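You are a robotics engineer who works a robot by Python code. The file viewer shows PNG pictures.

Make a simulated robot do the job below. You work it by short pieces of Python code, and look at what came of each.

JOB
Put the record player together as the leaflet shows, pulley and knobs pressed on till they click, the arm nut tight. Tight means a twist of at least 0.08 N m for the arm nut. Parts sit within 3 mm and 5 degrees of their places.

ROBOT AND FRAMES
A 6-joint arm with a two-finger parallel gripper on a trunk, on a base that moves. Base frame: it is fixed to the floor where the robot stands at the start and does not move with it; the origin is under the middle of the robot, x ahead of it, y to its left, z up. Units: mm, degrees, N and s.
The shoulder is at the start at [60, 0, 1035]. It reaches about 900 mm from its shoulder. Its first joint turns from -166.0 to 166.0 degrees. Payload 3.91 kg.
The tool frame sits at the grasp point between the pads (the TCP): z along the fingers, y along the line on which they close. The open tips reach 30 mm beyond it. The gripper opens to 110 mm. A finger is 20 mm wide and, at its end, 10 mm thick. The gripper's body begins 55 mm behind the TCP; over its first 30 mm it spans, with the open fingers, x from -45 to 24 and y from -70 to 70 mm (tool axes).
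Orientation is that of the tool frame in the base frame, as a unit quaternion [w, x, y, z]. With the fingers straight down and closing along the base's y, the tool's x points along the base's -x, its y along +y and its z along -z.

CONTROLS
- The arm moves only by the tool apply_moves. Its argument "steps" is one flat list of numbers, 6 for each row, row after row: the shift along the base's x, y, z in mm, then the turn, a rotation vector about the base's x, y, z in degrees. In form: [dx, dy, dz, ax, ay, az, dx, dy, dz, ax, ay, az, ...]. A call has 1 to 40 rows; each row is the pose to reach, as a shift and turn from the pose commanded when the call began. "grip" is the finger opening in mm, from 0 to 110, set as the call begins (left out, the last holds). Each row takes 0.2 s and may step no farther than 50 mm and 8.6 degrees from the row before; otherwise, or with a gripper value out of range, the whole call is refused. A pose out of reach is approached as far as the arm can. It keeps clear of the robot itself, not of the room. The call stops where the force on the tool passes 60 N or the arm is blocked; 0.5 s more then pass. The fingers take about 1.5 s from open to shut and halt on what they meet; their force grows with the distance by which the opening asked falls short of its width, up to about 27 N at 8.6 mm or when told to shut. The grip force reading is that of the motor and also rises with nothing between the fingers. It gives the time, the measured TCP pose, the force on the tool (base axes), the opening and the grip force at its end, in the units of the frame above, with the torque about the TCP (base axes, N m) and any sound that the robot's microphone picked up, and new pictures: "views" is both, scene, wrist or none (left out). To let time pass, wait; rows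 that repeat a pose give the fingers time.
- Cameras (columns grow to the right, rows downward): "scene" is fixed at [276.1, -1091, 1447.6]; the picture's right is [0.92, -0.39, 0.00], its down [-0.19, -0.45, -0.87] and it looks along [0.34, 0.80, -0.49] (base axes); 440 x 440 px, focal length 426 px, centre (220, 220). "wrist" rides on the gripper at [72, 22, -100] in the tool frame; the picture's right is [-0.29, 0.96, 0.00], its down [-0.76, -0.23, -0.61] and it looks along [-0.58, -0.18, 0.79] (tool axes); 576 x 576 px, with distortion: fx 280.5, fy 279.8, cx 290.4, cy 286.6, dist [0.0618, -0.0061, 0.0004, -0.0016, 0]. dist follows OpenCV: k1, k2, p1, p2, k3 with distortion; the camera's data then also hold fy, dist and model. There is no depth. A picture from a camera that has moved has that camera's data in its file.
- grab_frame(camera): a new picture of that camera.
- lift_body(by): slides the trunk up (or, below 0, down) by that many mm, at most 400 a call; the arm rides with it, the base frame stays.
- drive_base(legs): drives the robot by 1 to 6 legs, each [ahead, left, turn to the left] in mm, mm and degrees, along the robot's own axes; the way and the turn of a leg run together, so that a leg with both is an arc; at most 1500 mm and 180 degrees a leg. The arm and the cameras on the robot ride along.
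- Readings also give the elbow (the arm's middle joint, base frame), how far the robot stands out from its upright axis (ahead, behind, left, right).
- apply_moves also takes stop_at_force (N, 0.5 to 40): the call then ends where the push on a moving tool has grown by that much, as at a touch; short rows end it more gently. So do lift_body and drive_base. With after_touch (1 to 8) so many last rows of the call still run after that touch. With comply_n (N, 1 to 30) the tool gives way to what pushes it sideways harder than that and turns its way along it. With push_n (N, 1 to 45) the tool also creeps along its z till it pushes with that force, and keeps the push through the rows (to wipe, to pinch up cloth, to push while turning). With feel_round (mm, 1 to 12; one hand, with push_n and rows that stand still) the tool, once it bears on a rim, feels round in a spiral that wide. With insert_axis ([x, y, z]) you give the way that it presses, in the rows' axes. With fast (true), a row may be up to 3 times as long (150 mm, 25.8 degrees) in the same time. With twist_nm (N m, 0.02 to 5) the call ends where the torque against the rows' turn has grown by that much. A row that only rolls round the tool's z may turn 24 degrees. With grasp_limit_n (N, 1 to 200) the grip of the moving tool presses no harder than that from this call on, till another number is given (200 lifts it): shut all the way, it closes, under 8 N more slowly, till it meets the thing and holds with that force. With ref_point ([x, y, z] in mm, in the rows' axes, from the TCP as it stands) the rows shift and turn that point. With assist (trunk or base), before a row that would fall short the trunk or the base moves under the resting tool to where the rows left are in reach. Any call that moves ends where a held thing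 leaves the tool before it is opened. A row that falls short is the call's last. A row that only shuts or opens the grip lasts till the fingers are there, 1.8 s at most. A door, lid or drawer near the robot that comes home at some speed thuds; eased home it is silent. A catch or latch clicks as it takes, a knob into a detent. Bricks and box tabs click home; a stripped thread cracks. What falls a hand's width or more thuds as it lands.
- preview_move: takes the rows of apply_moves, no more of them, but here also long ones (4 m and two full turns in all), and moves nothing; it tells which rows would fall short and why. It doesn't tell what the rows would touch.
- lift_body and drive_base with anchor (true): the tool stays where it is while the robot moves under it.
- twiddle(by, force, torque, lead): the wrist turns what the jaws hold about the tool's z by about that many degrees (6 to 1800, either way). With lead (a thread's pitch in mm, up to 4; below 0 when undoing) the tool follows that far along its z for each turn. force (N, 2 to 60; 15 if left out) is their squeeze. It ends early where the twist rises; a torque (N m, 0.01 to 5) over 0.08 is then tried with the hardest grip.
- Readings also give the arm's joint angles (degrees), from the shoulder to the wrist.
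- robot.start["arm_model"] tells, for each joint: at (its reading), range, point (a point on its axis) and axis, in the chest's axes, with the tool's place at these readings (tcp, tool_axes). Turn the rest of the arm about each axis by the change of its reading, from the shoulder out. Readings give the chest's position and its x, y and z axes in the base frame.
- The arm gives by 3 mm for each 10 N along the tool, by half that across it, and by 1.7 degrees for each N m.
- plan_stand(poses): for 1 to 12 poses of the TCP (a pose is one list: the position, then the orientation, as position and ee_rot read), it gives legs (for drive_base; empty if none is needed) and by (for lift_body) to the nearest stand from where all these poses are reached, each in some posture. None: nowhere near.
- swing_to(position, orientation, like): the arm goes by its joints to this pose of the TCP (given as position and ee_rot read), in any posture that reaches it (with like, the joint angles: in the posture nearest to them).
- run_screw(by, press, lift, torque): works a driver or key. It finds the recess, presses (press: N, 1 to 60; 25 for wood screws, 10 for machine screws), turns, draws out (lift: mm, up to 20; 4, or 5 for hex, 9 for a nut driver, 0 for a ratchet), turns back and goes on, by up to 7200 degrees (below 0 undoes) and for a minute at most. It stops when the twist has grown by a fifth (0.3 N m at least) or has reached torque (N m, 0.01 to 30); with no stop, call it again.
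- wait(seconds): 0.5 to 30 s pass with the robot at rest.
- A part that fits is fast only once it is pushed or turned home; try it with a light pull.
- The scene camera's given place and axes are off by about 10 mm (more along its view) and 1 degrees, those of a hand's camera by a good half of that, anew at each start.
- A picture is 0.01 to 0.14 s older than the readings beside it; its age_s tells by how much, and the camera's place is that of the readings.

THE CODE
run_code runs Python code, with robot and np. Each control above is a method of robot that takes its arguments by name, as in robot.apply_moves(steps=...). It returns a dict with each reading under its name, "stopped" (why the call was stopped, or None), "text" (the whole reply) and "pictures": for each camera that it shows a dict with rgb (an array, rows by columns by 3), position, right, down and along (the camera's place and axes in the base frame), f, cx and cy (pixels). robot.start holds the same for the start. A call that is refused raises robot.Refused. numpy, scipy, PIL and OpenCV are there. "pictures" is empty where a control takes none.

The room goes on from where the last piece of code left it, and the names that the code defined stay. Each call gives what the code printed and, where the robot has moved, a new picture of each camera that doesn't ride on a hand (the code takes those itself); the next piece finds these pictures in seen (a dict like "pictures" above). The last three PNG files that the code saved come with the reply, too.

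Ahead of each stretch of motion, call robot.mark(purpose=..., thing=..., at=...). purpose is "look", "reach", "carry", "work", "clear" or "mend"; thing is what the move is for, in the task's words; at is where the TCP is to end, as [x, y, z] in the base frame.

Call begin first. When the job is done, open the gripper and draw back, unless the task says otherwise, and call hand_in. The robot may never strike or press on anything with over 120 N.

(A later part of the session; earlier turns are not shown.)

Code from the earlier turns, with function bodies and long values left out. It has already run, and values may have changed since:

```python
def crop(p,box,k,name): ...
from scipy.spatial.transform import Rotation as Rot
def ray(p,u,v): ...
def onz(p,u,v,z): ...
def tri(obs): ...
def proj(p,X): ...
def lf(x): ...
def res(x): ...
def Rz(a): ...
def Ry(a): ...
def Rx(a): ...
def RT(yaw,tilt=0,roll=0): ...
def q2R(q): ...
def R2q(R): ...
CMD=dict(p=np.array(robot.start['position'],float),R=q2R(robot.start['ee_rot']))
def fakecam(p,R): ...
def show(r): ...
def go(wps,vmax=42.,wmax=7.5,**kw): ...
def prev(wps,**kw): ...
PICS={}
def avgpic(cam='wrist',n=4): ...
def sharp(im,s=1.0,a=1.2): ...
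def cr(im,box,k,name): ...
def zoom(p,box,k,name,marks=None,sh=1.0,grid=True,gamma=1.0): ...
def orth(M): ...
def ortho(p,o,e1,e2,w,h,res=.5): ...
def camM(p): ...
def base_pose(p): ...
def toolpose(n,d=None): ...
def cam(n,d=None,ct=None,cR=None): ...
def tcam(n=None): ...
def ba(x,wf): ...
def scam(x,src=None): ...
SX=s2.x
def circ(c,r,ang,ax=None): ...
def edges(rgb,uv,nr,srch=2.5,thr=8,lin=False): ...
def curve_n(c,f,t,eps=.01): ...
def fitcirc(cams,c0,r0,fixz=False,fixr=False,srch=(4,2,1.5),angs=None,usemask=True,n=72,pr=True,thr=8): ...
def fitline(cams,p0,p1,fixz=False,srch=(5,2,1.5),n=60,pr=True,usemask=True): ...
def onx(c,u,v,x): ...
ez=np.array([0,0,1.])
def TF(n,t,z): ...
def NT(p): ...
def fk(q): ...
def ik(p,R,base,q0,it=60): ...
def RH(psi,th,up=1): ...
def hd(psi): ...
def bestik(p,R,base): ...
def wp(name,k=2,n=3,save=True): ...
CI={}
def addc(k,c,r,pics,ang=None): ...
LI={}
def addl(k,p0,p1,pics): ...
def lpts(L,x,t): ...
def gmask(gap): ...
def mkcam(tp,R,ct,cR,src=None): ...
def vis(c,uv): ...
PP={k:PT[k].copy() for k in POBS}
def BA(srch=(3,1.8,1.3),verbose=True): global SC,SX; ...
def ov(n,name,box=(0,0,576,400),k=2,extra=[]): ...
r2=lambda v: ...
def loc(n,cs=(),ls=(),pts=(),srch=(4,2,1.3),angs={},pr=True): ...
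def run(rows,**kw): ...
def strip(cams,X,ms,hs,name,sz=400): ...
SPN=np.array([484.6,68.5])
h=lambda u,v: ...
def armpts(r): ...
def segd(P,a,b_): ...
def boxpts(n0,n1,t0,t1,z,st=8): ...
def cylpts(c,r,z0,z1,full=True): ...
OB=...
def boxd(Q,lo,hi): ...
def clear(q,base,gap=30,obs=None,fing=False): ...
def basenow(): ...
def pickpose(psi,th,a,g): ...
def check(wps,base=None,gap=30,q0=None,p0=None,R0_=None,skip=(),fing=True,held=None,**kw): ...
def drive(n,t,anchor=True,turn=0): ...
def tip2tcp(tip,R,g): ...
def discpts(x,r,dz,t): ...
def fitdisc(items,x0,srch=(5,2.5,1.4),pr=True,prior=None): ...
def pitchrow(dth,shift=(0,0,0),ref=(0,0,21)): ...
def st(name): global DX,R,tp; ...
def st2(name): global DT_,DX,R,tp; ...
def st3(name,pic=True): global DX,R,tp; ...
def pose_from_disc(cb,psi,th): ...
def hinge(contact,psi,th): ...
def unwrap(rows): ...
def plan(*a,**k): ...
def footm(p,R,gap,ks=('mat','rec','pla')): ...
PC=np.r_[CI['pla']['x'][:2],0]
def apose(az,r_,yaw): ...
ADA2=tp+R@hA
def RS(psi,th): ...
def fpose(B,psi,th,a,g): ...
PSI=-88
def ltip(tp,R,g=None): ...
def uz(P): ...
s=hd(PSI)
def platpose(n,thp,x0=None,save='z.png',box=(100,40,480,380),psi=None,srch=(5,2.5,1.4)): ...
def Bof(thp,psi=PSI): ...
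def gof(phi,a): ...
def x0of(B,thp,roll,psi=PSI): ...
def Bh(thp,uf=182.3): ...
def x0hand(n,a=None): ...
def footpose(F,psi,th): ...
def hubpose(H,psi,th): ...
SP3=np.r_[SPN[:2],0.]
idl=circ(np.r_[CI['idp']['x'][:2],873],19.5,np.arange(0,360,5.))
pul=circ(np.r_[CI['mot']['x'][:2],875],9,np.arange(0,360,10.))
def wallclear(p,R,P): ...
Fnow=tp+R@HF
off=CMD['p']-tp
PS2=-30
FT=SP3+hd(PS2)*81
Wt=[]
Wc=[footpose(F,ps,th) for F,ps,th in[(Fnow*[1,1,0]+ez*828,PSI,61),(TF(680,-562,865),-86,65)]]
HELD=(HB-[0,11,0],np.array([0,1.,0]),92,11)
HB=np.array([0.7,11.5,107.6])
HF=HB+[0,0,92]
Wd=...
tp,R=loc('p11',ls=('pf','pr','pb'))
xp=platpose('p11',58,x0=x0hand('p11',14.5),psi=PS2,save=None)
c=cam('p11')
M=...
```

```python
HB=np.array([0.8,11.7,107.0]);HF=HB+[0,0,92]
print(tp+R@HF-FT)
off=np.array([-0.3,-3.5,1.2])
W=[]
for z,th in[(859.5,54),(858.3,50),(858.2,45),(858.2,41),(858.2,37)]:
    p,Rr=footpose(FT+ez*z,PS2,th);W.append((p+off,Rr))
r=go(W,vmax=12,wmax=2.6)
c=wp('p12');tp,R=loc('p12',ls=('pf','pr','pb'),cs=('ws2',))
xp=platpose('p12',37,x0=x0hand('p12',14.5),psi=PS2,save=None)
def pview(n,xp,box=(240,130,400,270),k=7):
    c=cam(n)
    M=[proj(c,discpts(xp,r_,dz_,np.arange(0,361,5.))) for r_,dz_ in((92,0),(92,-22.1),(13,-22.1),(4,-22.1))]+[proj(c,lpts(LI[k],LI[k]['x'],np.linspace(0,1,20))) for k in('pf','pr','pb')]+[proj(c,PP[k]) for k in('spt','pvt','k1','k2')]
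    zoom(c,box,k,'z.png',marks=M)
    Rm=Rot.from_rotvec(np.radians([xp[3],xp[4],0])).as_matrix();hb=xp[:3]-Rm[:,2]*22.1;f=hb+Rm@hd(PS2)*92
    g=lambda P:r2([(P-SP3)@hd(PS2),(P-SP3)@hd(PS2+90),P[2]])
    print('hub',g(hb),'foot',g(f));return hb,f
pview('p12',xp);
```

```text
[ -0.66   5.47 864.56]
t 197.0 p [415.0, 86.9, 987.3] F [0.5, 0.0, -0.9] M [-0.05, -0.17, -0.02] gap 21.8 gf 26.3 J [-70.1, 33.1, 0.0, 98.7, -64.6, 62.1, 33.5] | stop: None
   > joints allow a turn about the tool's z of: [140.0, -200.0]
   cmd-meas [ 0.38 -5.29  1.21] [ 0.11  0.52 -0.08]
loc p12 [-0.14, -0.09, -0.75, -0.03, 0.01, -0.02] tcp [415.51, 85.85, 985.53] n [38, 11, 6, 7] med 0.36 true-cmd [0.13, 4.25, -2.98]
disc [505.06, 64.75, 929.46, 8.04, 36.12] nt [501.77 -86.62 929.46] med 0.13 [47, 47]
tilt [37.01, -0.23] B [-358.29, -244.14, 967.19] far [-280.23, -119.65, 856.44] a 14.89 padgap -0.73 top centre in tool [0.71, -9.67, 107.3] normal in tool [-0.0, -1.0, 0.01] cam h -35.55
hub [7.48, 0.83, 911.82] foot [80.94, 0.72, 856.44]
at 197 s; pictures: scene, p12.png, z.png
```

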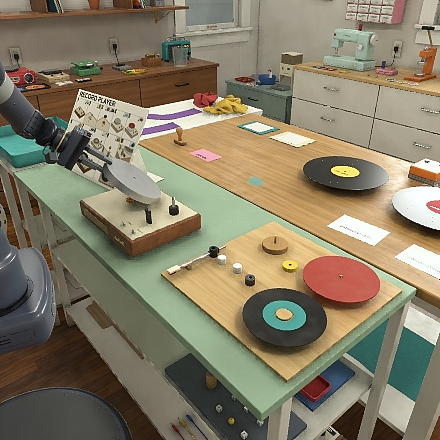

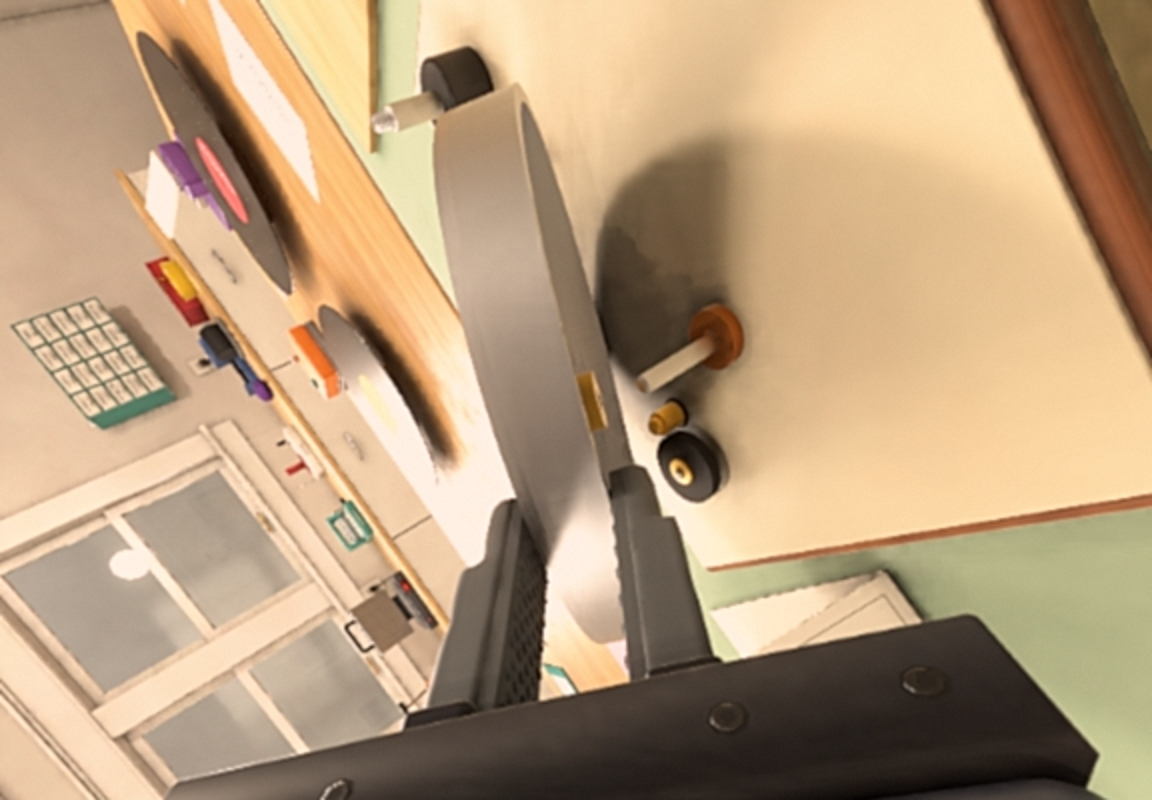

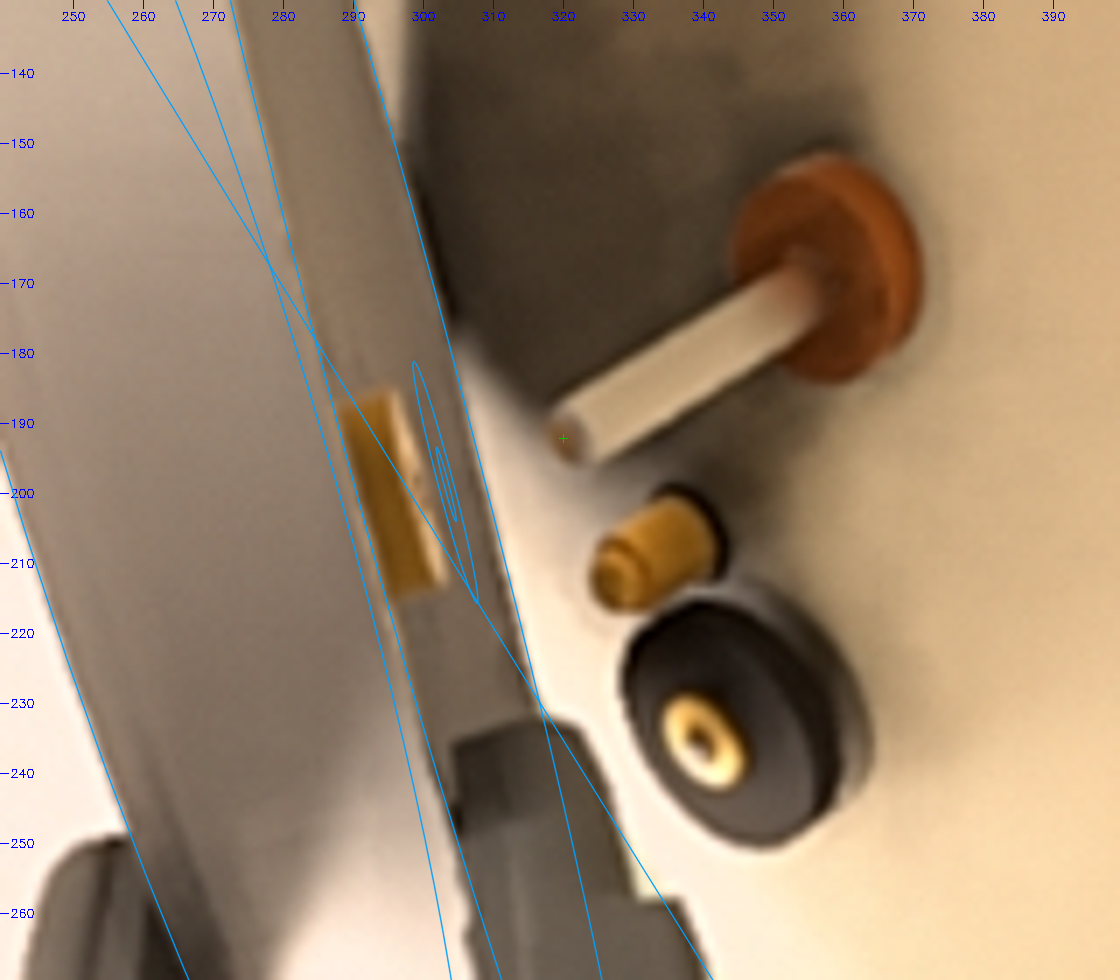

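```python
c=cam('p12');tp,R=toolpose('p12')
def intool(c,tp,R,uv,z):
    o=R.T@(c['position']-tp);d=R.T@np.array(ray(c,uv)).ravel()[-3:];return o+d*(z-o[2])/d[2]
print(ray(c,(298.9,199.3)))
for uv in[(298.9,199.3),(295,185.5),(303,213)]: print(intool(c,tp,R,uv,107.2))
print('tip in tool',R.T@(PP['spt']-tp), intool(c,tp,R,(320.2,192.5),(R.T@(PP['spt']-tp))[2]))
for th in(28,26,24):
    p,Rr=footpose(FT+ez*857.5,PS2,th);print(th,wallclear(p,Rr,idl),p+Rr@(HB-[0,3.5,0])-SP3)
```

```text
Traceback (most recent call last):
  File "code125", line 4, in <module>
    print(ray(c,(298.9,199.3)))
          ~~~^^^^^^^^^^^^^^^^^
TypeError: ray() missing 1 required positional argument: 'v'
at 197 s; pictures: none, as the robot has not moved
```

```python
def intool(c,tp,R,uv,z):
    o=R.T@(c['position']-tp);d=R.T@np.array(ray(c,*uv)).ravel()[-3:];return o+d*(z-o[2])/d[2]
for uv in[(298.9,199.3),(295,185.5),(303,213)]: print(intool(c,tp,R,uv,107.2))
print('tip in tool',R.T@(PP['spt']-tp), intool(c,tp,R,(320.2,192.5),(R.T@(PP['spt']-tp))[2]))
for th in(28,26,24):
    p,Rr=footpose(FT+ez*857.5,PS2,th);print(th,wallclear(p,Rr,idl),p+Rr@(HB-[0,3.5,0])-SP3)
```

```text
[  1.33   9.1  107.2 ]
[ 12.14   9.19 107.2 ]
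[-10.17   9.18 107.2 ]
tip in tool [  1.69  25.8  107.54] [  1.4   25.91 107.54]
28 4.4 [  1.38  -0.32 903.78]
26 3.1 [ -0.15   0.03 900.98]
24 1.8 [ -1.58   0.36 898.12]
at 197 s; pictures: none, as the robot has not moved
```

```python
Fw=tp+R@np.array([0.7,12.4,199.3])
def rotabout(P,dth,shift=(0,0,0),psi=None):
    """pitch fingers up by dth about world point P (true frame); rows relative"""
    ax=np.cross(hd(PS2 if psi is None else psi),ez);dR=Rot.from_rotvec(ax*np.radians(dth)).as_matrix();v=tp-P
    return np.r_[dR@v-v+shift,ax*dth]
rows=[rotabout(Fw,d,np.array([0,0,.8])*k+hd(PS2)*.3*k) for d,k in[(1.5,.3),(4,.6),(6.5,1),(8.5,1),(10.2,1),(11.2,1)]]
r=run(rows)
c=wp('p13',save=False);tp,R=loc('p13',ls=('pf','pr','pb'),cs=('ws2',))
xp=platpose('p13',26,x0=x0hand('p13',14.5),psi=PS2,save=None)
def pview(n,xp,box=(260,150,380,260),k=9):
    c=cam(n)
    M=[proj(c,discpts(xp,r_,dz_,np.arange(0,361,5.))) for r_,dz_ in((92,0),(92,-22.1))]+[proj(c,PP[k]) for k in('spt',)]
    zoom(c,box,k,'z.png',marks=M,gamma=.8)
    Rm=Rot.from_rotvec(np.radians([xp[3],xp[4],0])).as_matrix();hb=xp[:3]-Rm[:,2]*18.8;f=xp[:3]-Rm[:,2]*22.1+Rm@hd(PS2)*92
    g=lambda P:r2([(P-SP3)@hd(PS2),(P-SP3)@hd(PS2+90),P[2]])
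    tp,R=toolpose(n);print('mouth',g(hb),'foot',g(f),'tip in tool',R.T@(PP['spt']-tp),'tool pitch',r2(np.degrees(np.arcsin(-R[2,2]))));return hb,f
pview('p13',xp);
```

```text
t 198.4 p [394.7, 88.6, 955.6] F [0.5, 1.2, -1.0] M [0.07, 0.0, 0.11] gap 21.8 gf 27.2 J [-76.0, 41.0, 0.0, 101.1, -74.4, 69.3, 49.0] | stop: None
   > joints allow a turn about the tool's z of: [120.0, -220.0]
   cmd-meas [-0.53 -2.14  1.57] [ 0.2   0.15 -0.52]
loc p13 [0.52, 0.29, -0.85, 0.03, 0.04, -0.04] tcp [395.18, 88.74, 954.44] n [29, 17, 5, 6] med 0.43 true-cmd [1.01, 2.28, -2.74]
disc [492.85, 66.83, 917.06, 5.3, 25.51] nt [490.71 -81.04 917.06] med 0.22 [47, 45]
tilt [26.05, -0.53] B [-367.18, -259.75, 937.61] far [-279.25, -119.77, 856.8] a 15.71 padgap -0.89 top centre in tool [0.34, -9.85, 106.39] normal in tool [-0.0, -1.0, 0.01] cam h -35.55
mouth [0.16, 0.05, 900.17] foot [81.36, -0.17, 856.8] tip in tool [  0.5    8.5  105.76] tool pitch 25.76
at 198 s; pictures: scene, z.png
```

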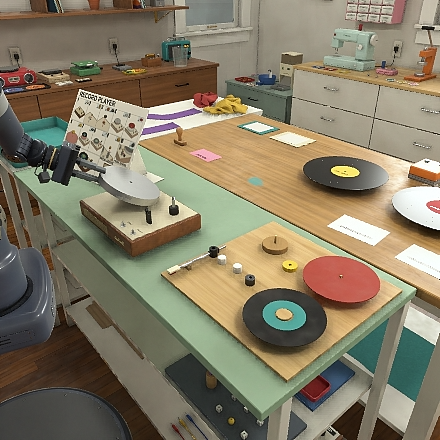

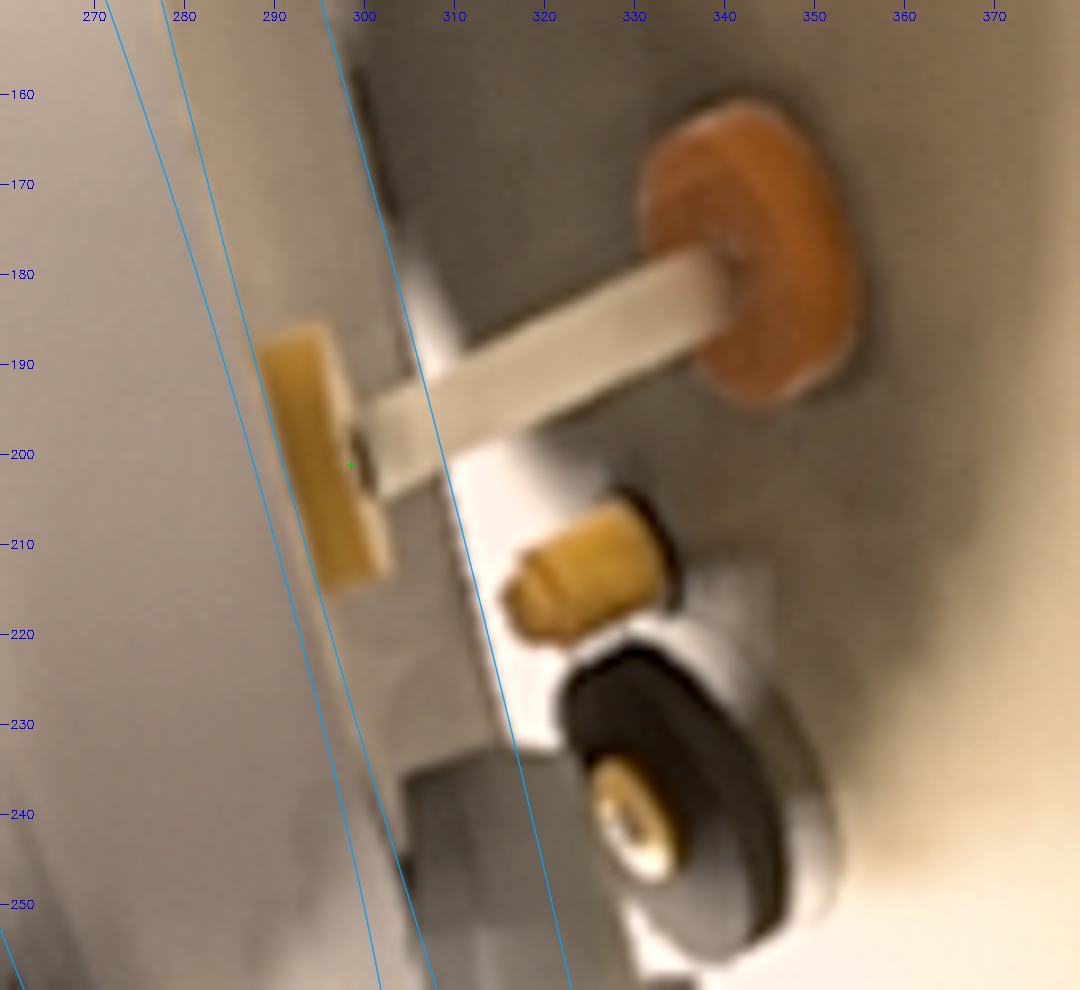

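```python
TIP=np.array(PP['spt'])
rows=[rotabout(TIP,d,-ez*k+hd(PS2)*.3) for d,k in[(0.5,1.2),(2.5,1.8),(5,2.1),(7.5,2.3),(10,2.5),(11.7,2.7)]]
r=run(rows)
c=wp('p14',save=False);tp,R=loc('p14',ls=('pf','pr','pb'),cs=('ws2',))
xp=platpose('p14',14,x0=x0hand('p14',14.5),psi=PS2,save=None);pview('p14',xp);
```

```text
t 199.9 p [384.5, 90.4, 933.7] F [-2.3, 1.8, -1.7] M [0.06, 0.23, 0.09] gap 21.8 gf 27.3 J [-79.3, 50.1, 0.0, 100.2, -80.7, 78.8, 59.9] | stop: None
   > joints allow a turn about the tool's z of: [110.0, -230.0]
   cmd-meas [ 1.22 -2.    1.09] [-0.2  -0.21 -0.27]
loc p14 [-0.86, -0.02, 1.22, 0.01, -0.09, -0.01] tcp [383.99, 89.77, 933.97] n [25, 18, 1, 13] med 0.33 true-cmd [-1.72, 1.38, -0.82]
disc [486.21, 67.27, 916.35, 3.37, 14.74] nt [484.5  -78.67 916.35] med 0.18 [45, 46]
tilt [15.12, -0.01] B [-370.95, -267.76, 919.02] far [-276.81, -117.12, 871.02] a 16.53 padgap -1.1 top centre in tool [-0.51, -8.81, 105.77] normal in tool [-0.0, -1.0, 0.01] cam h -35.55
mouth [-3.06, -0.84, 898.2] foot [84.9, -0.84, 871.02] tip in tool [ -1.26   6.74 107.71] tool pitch 14.32
at 200 s; pictures: scene, z.png
```

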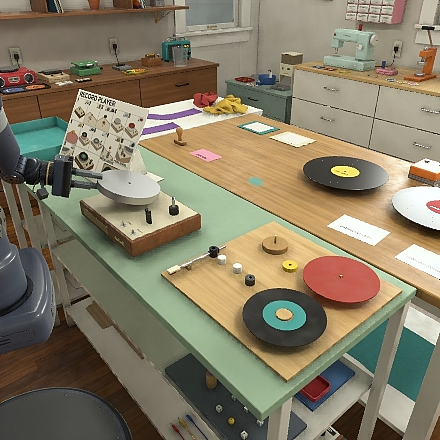

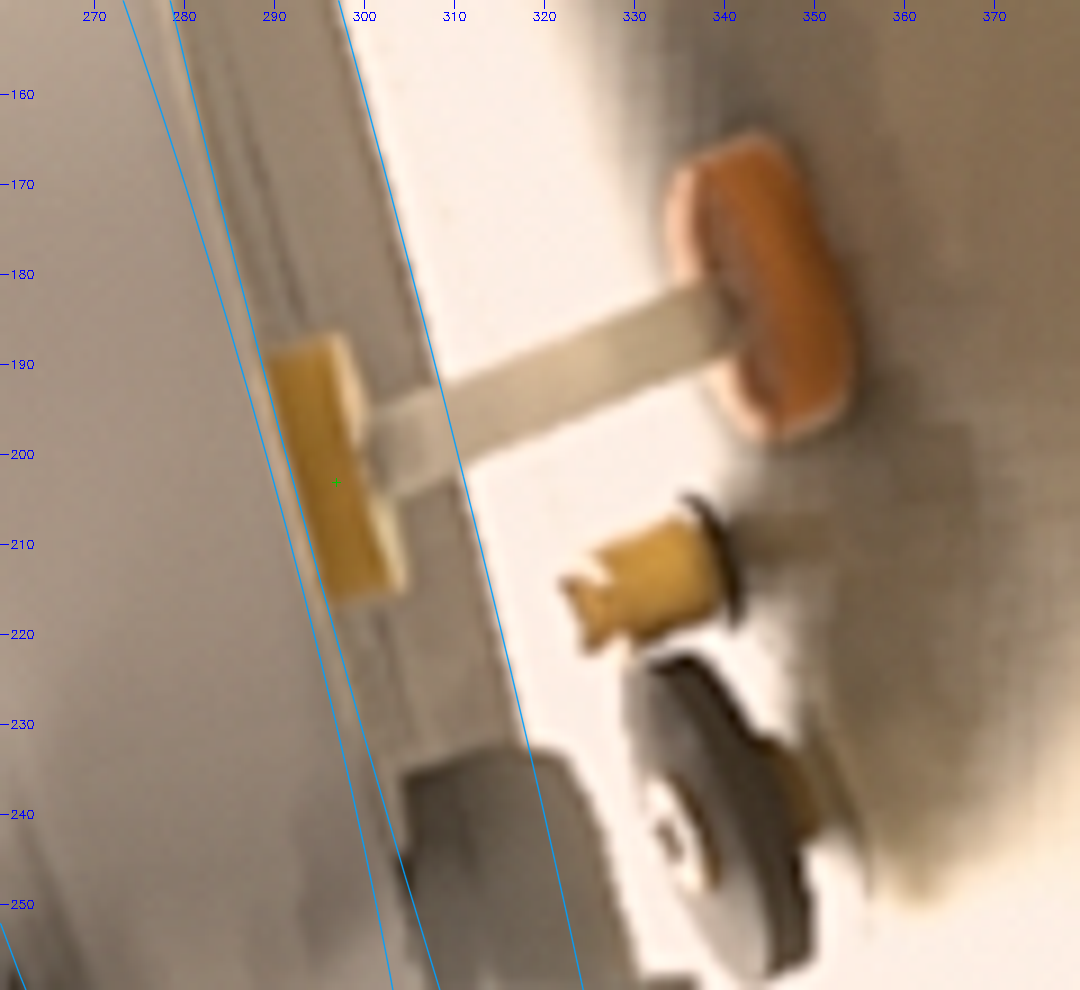

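```python
Hm=tp+R@np.array([-0.3,10,106.8])
lat=hd(PS2+90)
rows=[rotabout(Hm,d,-ez*k-hd(PS2)*j*.6+lat*j*.5) for d,k,j in[(1.5,.4,.5),(4,1.0,1),(6.5,1.7,1),(9,2.8,1),(11.5,4.2,1),(13.5,6,1)]]
r=run(rows,stop_at_force=8)
c=wp('p15',save=False);tp,R=loc('p15',ls=('pf','pr','pb'))
xp=platpose('p15',1,x0=x0hand('p15',15),psi=PS2,save=None);pview('p15',xp,box=(180,20,440,340),k=3);
```

```text
t 201.7 p [380.0, 91.3, 901.6] F [-0.2, 0.1, -4.1] M [0.06, 0.39, -0.02] gap 21.8 gf 26.9 J [-81.0, 62.2, 0.0, 96.6, -85.5, 90.2, 68.8] | stop: None
   > joints allow a turn about the tool's z of: [100.0, -240.0]
   cmd-meas [-0.25 -1.02  2.62] [ 0.03 -0.85 -0.21]
loc p15 [0.08, -0.02, 0.03, -0.03, 0.02, -0.0] tcp [380.2, 91.37, 900.9] n [17, 2, 26] med 0.29 true-cmd [0.45, 1.1, -3.32]
disc [484.3, 65.78, 905.63, 0.87, 3.18] nt [482.23 -79.53 905.63] med 0.13 [37, 39]
tilt [3.3, 0.14] B [-369.43, -268.8, 888.86] far [-272.09, -113.01, 878.27] a 15.64 padgap -0.78 top centre in tool [2.14, -7.47, 107.02] normal in tool [0.01, -1.0, 0.03] cam h -35.55
mouth [-0.77, -2.67, 886.86] foot [90.89, -2.66, 878.27] tip in tool [ -0.55  -2.65 106.71] tool pitch 1.47
at 202 s; pictures: scene, z.png
```

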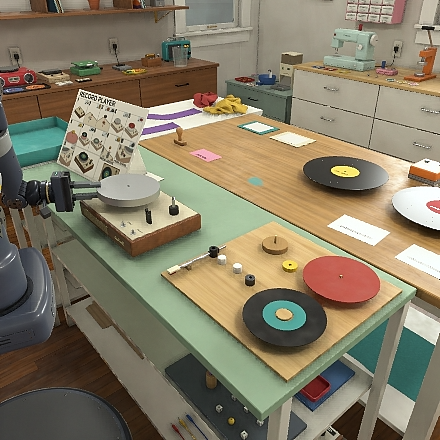

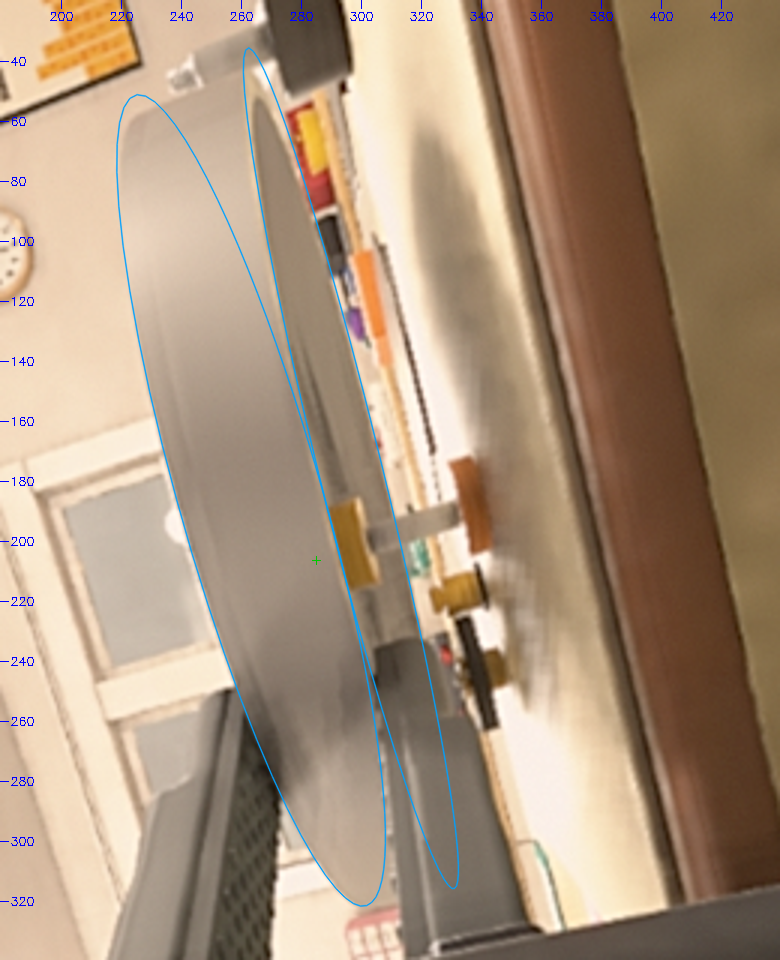

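```python
rows=[rotabout(tp+R@np.array([0,11,106.8]),d,-ez*k) for d,k in[(.8,2),(1.5,5),(1.5,7)]]
r=run(rows,stop_at_force=7)
tp=tp+rows[-1][:3];R=Rot.from_rotvec(np.radians(rows[-1][3:])).as_matrix()@R
Bp=tp+R@np.array([0,15,15]);print(Bp)
rows=[rotabout(Bp,-d,-ez*k) for d,k in[(3,0),(6.5,1),(10,2.5),(11,3.3)]]
r=run(rows,grip=30,stop_at_force=7)
c=wp('p16',save=True);tp,R=loc('p16',ls=('pf','pr','pb'))
g=PICS['p16']['gap'];print('tip bottom',tp+R@[0,g/2+10,30],'thick',tp+R@[0,g/2+15,0])
xp=platpose('p16',1,x0=np.r_[SPN[:2],888,(np.cross(ez,hd(PS2))*3)[:2]],psi=PS2,save=None,srch=(8,5,2.5,1.4));pview('p16',xp,box=(140,20,440,340),k=3);
```

```text
t 202.6 p [378.6, 92.5, 892.2] F [-0.2, -1.1, -3.5] M [0.09, 0.39, 0.02] gap 21.8 gf 27.0 J [-81.1, 64.9, 0.0, 95.4, -86.1, 92.0, 70.1] | stop: None
   > joints allow a turn about the tool's z of: [100.0, -240.0]
   cmd-meas [ 0.84 -2.15  2.23] [ 0.2  -0.35  0.09]
[394.52  88.1  876.12]
t 203.7 p [381.8, 92.5, 890.6] F [-0.9, -0.1, -2.1] M [0.03, 0.02, 0.01] gap 30.2 gf 1.1 J [-80.3, 59.0, 0.0, 97.6, -82.8, 82.2, 66.5] | stop: None
   > joints allow a turn about the tool's z of: [100.0, -230.0]
   cmd-meas [ 0.69 -2.85  3.11] [-0.02  0.06 -0.1 ]
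loc p16 [0.25, 0.16, 0.69, -0.01, 0.01, 0.01] tcp [381.75, 92.55, 890.69] n [16, 6, 1] med 0.5 true-cmd [-0.75, 2.9, -3.02]
tip bottom [406.28  86.96 860.75] thick [376.63  93.7  861.05]
disc [485.96, 68.27, 889.11, 0.8, 3.33] nt [484.55 -77.64 889.11] med 0.08 [55, 28]
tilt [3.42, 0.04] B [-371.23, -266.46, 872.54] far [-273.9, -110.7, 861.55] a 13.2 padgap -0.36 top centre in tool [0.6, -17.09, 105.64] normal in tool [0.0, -0.99, -0.12] cam h -14.17
mouth [0.25, 0.09, 870.34] foot [91.89, 0.1, 861.55] tip in tool [  0.73 -28.35 102.12] tool pitch 10.04
at 204 s; pictures: scene, p16.png, z.png
```

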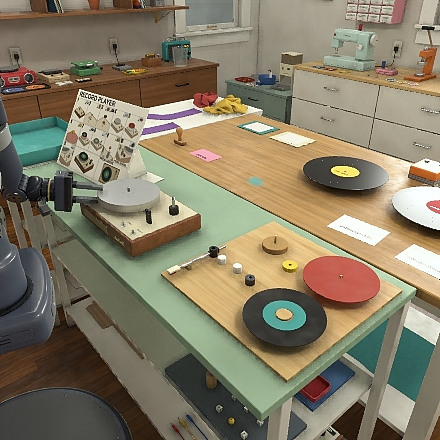

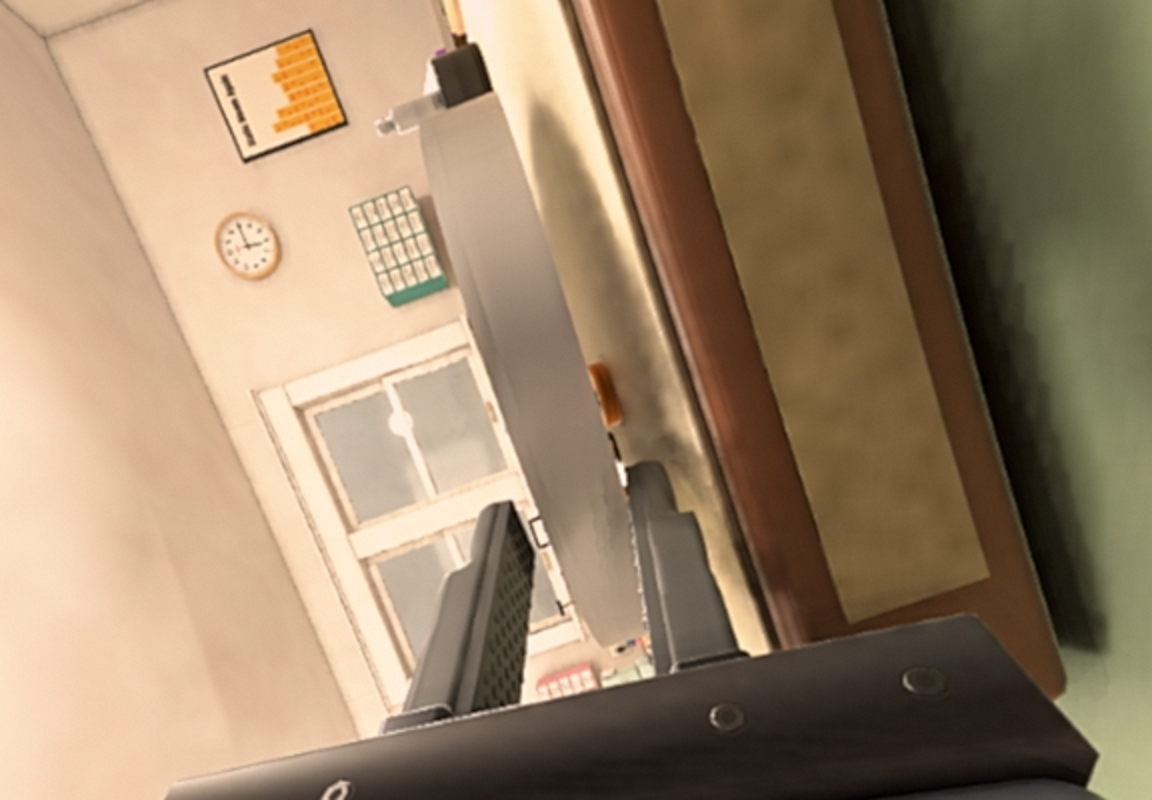

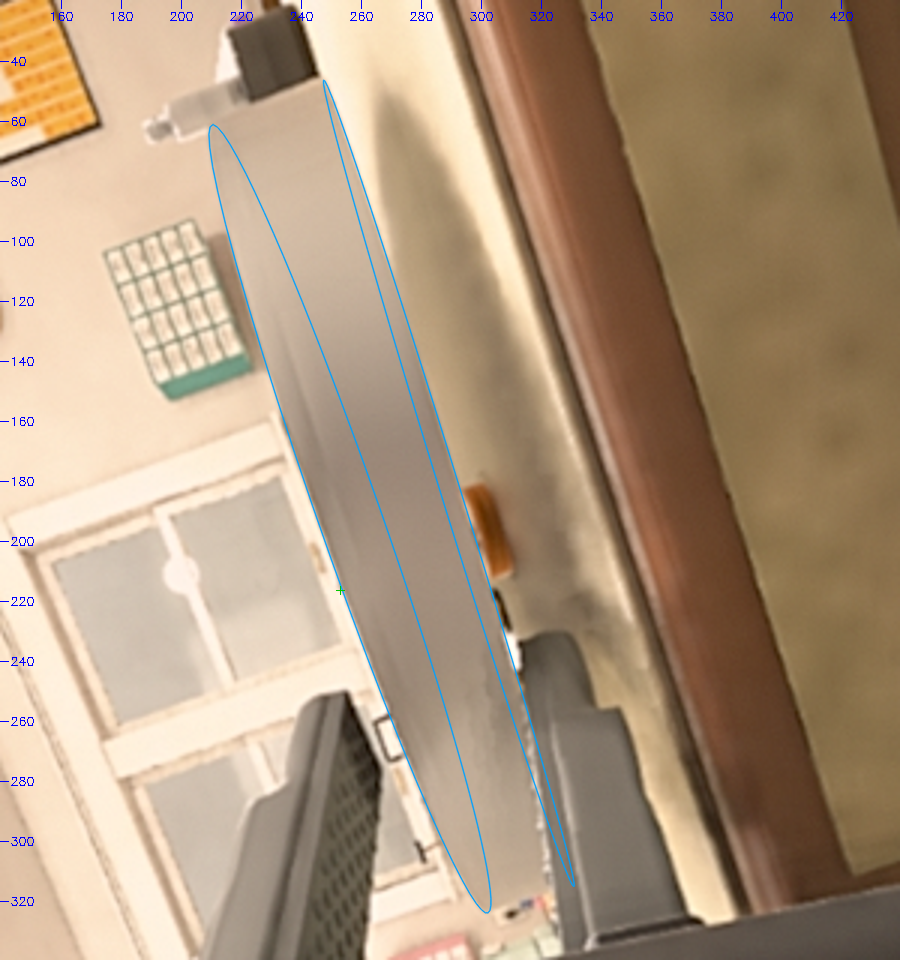

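```python
robot.mark(purpose='clear',thing='platter',at=[float(x) for x in tp-hd(PS2)*45+ez*15])
h=hd(PS2)
rows=[np.r_[-h*a-ez*z,0,0,0] for a,z in[(2,.8),(5,1.5),(8,1.7),(11,1.7),(14,1.7),(18,1.5),(26,1),(38,-8),(45,-16)]]
r=run(rows,stop_at_force=6)
c=wp('p17',save=True);tp,R=loc('p17',ls=('pf','pr','pb'))
xp=platpose('p17',0,x0=np.r_[SPN[:2],882.5,0,0],psi=PS2,save=None,srch=(8,5,2.5,1.4));pview('p17',xp,box=(140,20,440,340),k=3);
```

```text
t 207.4 p [339.0, 101.8, 905.9] F [-0.6, 0.4, 0.3] M [-0.01, 0.0, 0.01] gap 29.8 gf 0.1 J [-86.3, 57.0, 0.0, 97.4, -77.1, 85.1, 64.7] | stop: None
   > joints allow a turn about the tool's z of: [100.0, -230.0]
   cmd-meas [-0.37 -2.1   3.81] [ 0.11  0.16 -0.11]
loc p17 [0.06, -0.0, 0.35, -0.0, -0.01, -0.0] tcp [339.13, 101.2, 906.15] n [20, 1, 2] med 0.15 true-cmd [0.5, 1.5, -3.56]
disc [472.39, 73.98, 883.28, -0.36, -0.03] nt [473.26 -68.19 883.28] med 0.27 [57, 35]
tilt [-0.11, -0.34] B [-380.31, -276.48, 861.01] far [-282.81, -120.44, 861.35] a -21.17 padgap -21.95 top centre in tool [-2.89, -1.0, 137.88] normal in tool [-0.01, -0.98, -0.17] cam h 17.84
mouth [-13.09, 2.51, 864.48] foot [78.91, 2.49, 861.35] tip in tool [ -0.18 -20.51 147.65] tool pitch 9.96
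at 207 s; pictures: scene, p17.png, z.png
```

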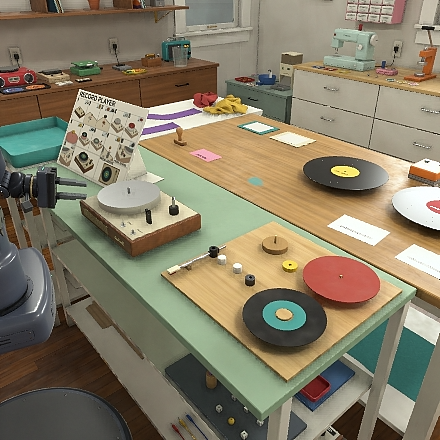

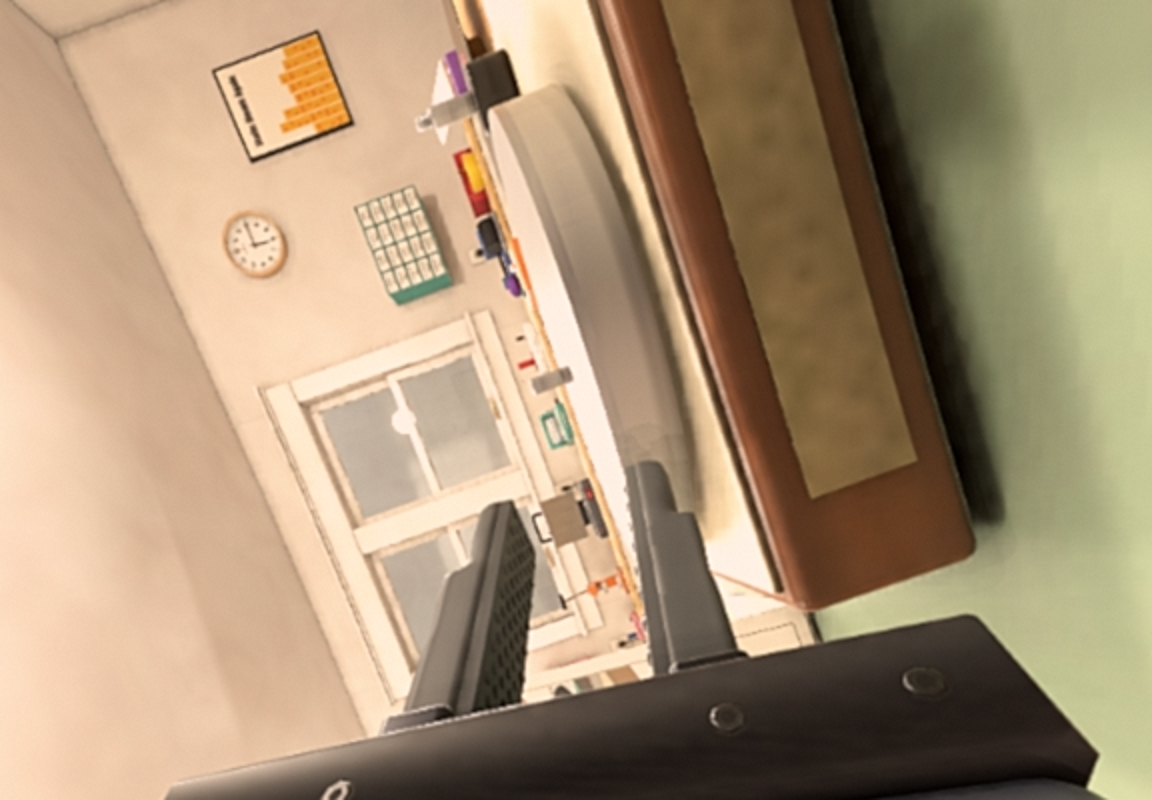

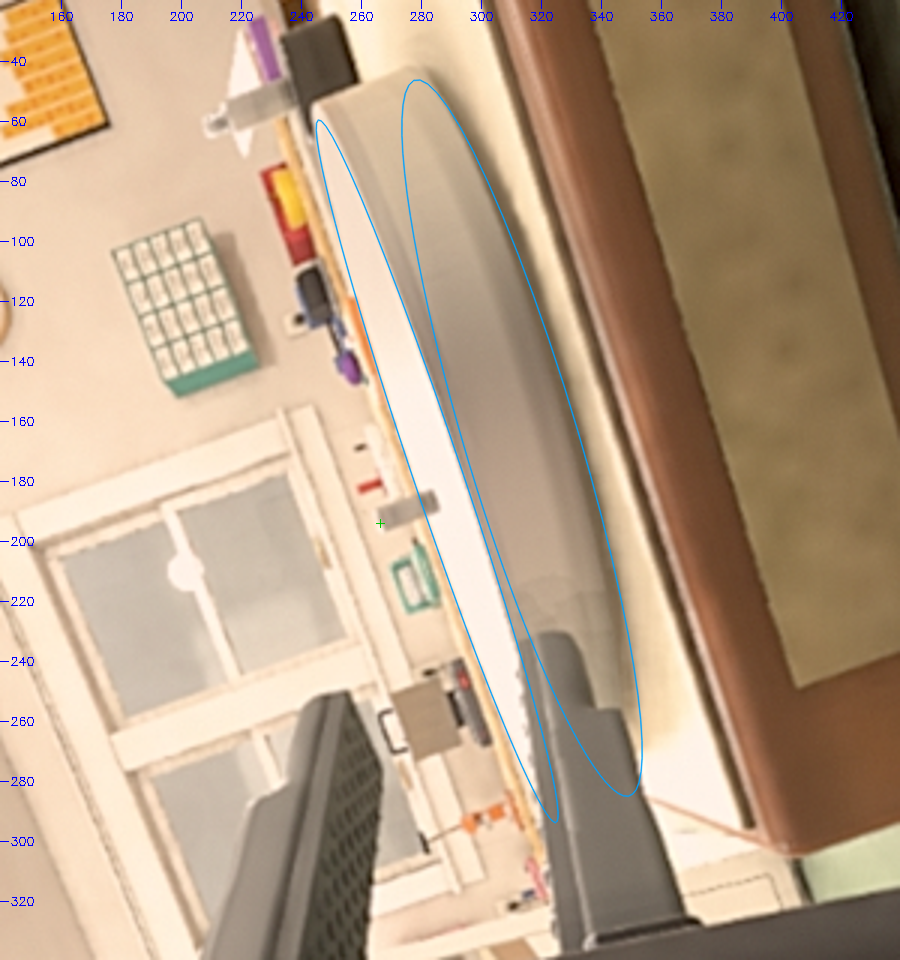

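```python
c=cam('p17')
zoom(c,(220,30,380,300),4,'z.png',marks=[proj(c,circ(np.r_[SPN[:2],z],92,np.arange(0,361,5.))) for z in(882.1,860)]+[proj(c,PP['spt'])])
sp_=avgpic('scene');sc=scam(SX,sp_)
zoom(sc,(70,165,210,255),7,'z2.png',marks=[proj(sc,circ(np.r_[SPN[:2],z],92,np.arange(0,361,5.))) for z in(882.1,860)]+[proj(sc,PP['spt'])])
def cyl(cx,r,z0,z1,fill=True):
    P=[circ(np.r_[cx[:2],z],r,np.arange(0,360,max(4,300/r))) for z in np.linspace(z0,z1,max(2,int((z1-z0)/4)+1))]
    if fill: P+=[circ(np.r_[cx[:2],z1],rr,np.arange(0,360,max(4,400/max(rr,1)))) for rr in np.arange(1,r,7)]
    return np.vstack(P)
OB['platter']=cyl(SPN,92,860,882.3)
OB['stand']=np.vstack([cyl(PC+s*3,33,808,825),cyl(PC+s*3,2.5,825,847)])
c10=cam('p10');xa=fitcirc([c10],ADA2+TF(-7,2,0),18.75,fixz=True,fixr=True,srch=(6,3,1.5));ADA3=np.array(xa[0] if isinstance(xa,tuple) else xa)[:3];print(NT(ADA3))
OB['ada']=cyl(ADA3,18.75,808.4,819.2)
MC=np.r_[CI['mat']['x'][:2],0]
b=basenow()
for psi in(-30,-40,-50,-60,-70):
  for th in(24,28):
    B=MC+ez*830-hd(psi)*88;p,Rr=fpose(B,psi,th,18,22);q,e=ik(p,Rr,b,[10,70,60,-40,70,0],200);cl=clear(q,b,22,fing=True)
    print(psi,th,q.round(),round(e,1),{k:v for k,v in cl.items() if v[0]<20 and k not in('mat','table')})
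```

```text
c [788.78, -356.95, 819.2] dia 37.50 med 0.19 [56]
[ 648.95 -573.11  819.2 ]
-30 24 [  17.   65.   81. -164.   32.   94.] 88.3 {'board': (-1.3, 'fing'), 'cw': (15.3, 'body'), 'rec': (-16.1, 'body')}
-30 28 [  17.   64.   80. -164.   25.   95.] 88.9 {'board': (-0.7, 'fing'), 'cw': (19.8, 'body'), 'rec': (-10.7, 'fing')}
-40 24 [  11.   65.   79. -159.   31.   76.] 0.0 {'board': (5.2, 'fing'), 'cw': (5.3, 'body'), 'rec': (7.8, 'cam')}
-40 28 [  12.   64.   78. -155.   25.   73.] 0.0 {'board': (4.3, 'fing'), 'cw': (12.2, 'body'), 'rec': (14.5, 'body')}
-50 24 [   6.   66.   75. -132.   34.   60.] 0.0 {'board': (5.2, 'fing'), 'cw': (4.8, 'body'), 'rec': (13.3, 'cam'), 'ada': (18.8, 'fing')}
-50 28 [   6.   65.   74. -126.   30.   53.] 0.0 {'board': (4.3, 'fing'), 'cw': (11.6, 'body'), 'rec': (19.9, 'cam'), 'ada': (19.4, 'fing')}
-60 24 [   2.   69.   68. -110.   40.   46.] 0.0 {'board': (5.2, 'fing'), 'cw': (15.6, 'cam'), 'ada': (4.7, 'fing')}
-60 28 [   2.   68.   67. -104.   37.   39.] 0.0 {'board': (4.3, 'fing'), 'ada': (5.8, 'fing')}
-70 24 [ -2.  73.  58. -93.  49.  34.] 0.0 {'board': (5.2, 'fing'), 'knobs': (17.4, 'cam'), 'cw': (16.8, 'cam'), 'stand': (12.3, 'body'), 'ada': (3.2, 'fing')}
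-70 28 [ -1.  72.  58. -87.  46.  29.] 0.0 {'board': (4.3, 'fing'), 'stand': (14.8, 'body'), 'ada': (4.2, 'fing')}
at 207 s; pictures: z.png, z2.png
```

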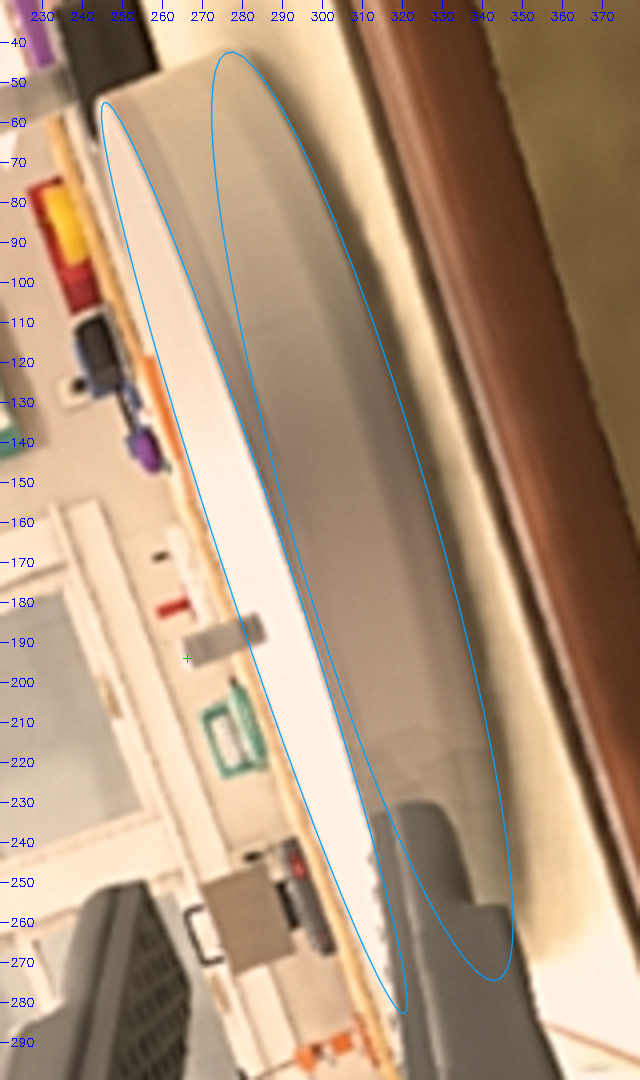

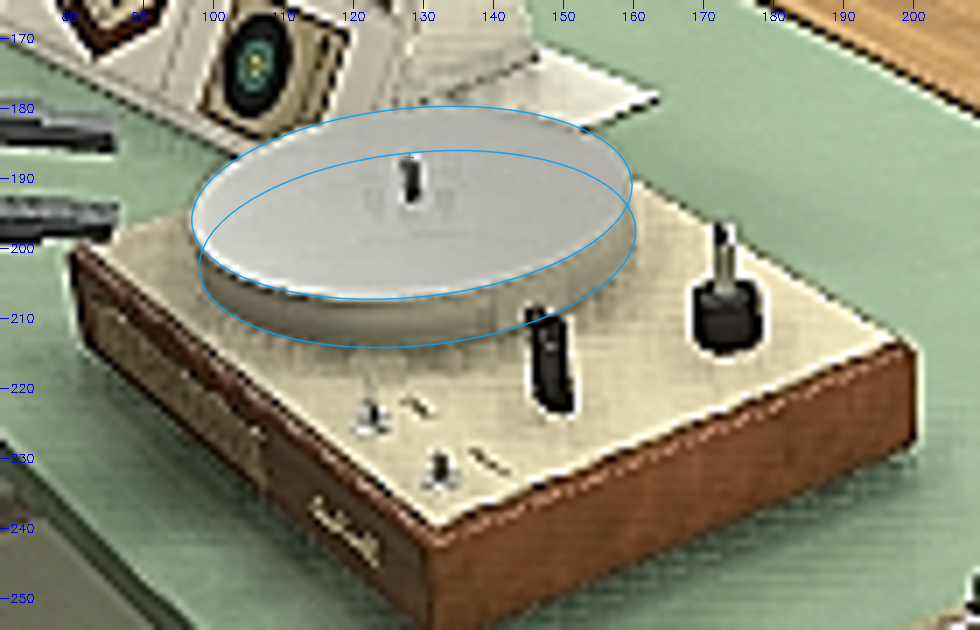

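```python
PM=-55;GM=24
BM=MC+TF(0,-2.5,0)+ez*830-hd(PM)*88
p1,R1=fpose(BM+ez*1,PM,28,-12,GM)
W=[(TF(345,-25,965),RS(-33,17)),(TF(385,-160,1000),RS(-40,27)),(TF(480,-400,960),RS(-50,30)),(TF(575,-545,885),RS(PM,28)),(p1,R1)]
check(W,gap=GM);prev(W)
q=np.array([4,66,70,-115,33,45.])
for dz,th,a,g in[(0,28,-12,24),(0,28,17,24),(15,22,17,12),(31,15,17,3),(60,12,17,3)]:
    p,Rr=fpose(BM+ez*dz,PM,th,a,g);q,e=ik(p,Rr,b,q,200);cl=clear(q,b,g,fing=True)
    print(th,q.round(),round(e,1),{k:v for k,v in cl.items() if v[0]<20 and k not in('mat','table')})
```

```text
19 rows, ik err 0.0, max dq 9 end q [   3.   62.   77. -115.   34.   48.] {'table': (27.7, 'fing', 18), 'board': (19.4, 'fing', 18), 'knobs': (29.4, 'body', 17), 'cw': (18.8, 'body', 18), 'mat': (8.6, 'fing', 18), 'platter': (36.3, 'fing', 0), 'ada': (18.2, 'fing', 18)}
every row is in reach
28 [   3.   62.   77. -115.   34.   48.] 0.0 {'board': (18.4, 'fing'), 'cw': (18.0, 'body'), 'ada': (17.6, 'fing')}
28 [   4.   66.   71. -114.   33.   45.] 0.0 {'board': (5.2, 'fing'), 'cw': (18.0, 'body'), 'ada': (12.8, 'fing')}
22 [   4.   67.   73. -123.   39.   54.] 0.0 {'board': (17.6, 'body'), 'cw': (15.8, 'body')}
15 [   3.   68.   75. -130.   46.   61.] 0.0 {'board': (19.5, 'body'), 'cw': (14.6, 'body')}
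12 [   3.   65.   76. -131.   48.   61.] 0.0 {}
at 207 s; pictures: scene
```

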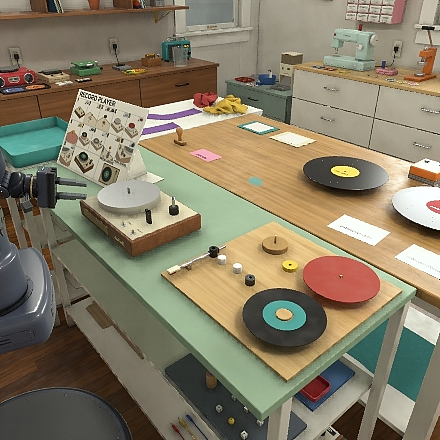

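```python
robot.mark(purpose='reach',thing='mat',at=[float(x) for x in fpose(BM,PM,28,17,GM)[0]])
W[-1]=(p1+[0,-1,2],R1)
r=go(W,grip=GM)
c=wp('m1');tp,R=toolpose('m1');print(tp-CMD['p'])
c=cam('m1')
xm=fitcirc([c],np.r_[MC[:2],833],88,fixr=True,srch=(6,3,1.5))
xm=np.array(xm[0] if isinstance(xm,tuple) else xm);print(NT(xm[:3]))
zoom(c,(120,60,420,360),4,'z.png',marks=[proj(c,circ(xm[:3]-ez*dz,88,np.arange(0,361,5.))) for dz in(0,)]+[proj(c,circ(ADA3,18.75,np.arange(0,361,5.)))]);
```

```text
t 211.6 p [768.7, -390.0, 860.0] F [0.1, -0.1, 0.3] M [-0.03, -0.01, 0.01] gap 23.8 gf 0.0 J [2.5, 62.2, 0.0, 77.1, -114.7, 34.8, 48.0] | stop: None
   > joints allow a turn about the tool's z of: [120.0, -220.0]
   cmd-meas [-0.69 -1.57  3.31] [0.11 0.06 0.08]
[ 0.19  1.02 -3.35]
Traceback (most recent call last):
  File "code134", line 6, in <module>
    xm=fitcirc([c],np.r_[MC[:2],833],88,fixr=True,srch=(6,3,1.5))
  File "code17", line 40, in fitcirc
    if usemask: ok&=vis(c,uv)
                    ~~~^^^^^^
  File "code22", line 35, in vis
    if g not in GM: GM[g]=gmask(g)
       ^^^^^^^^^^^
TypeError: argument of type 'int' is not iterable
at 212 s; pictures: scene, m1.png
```

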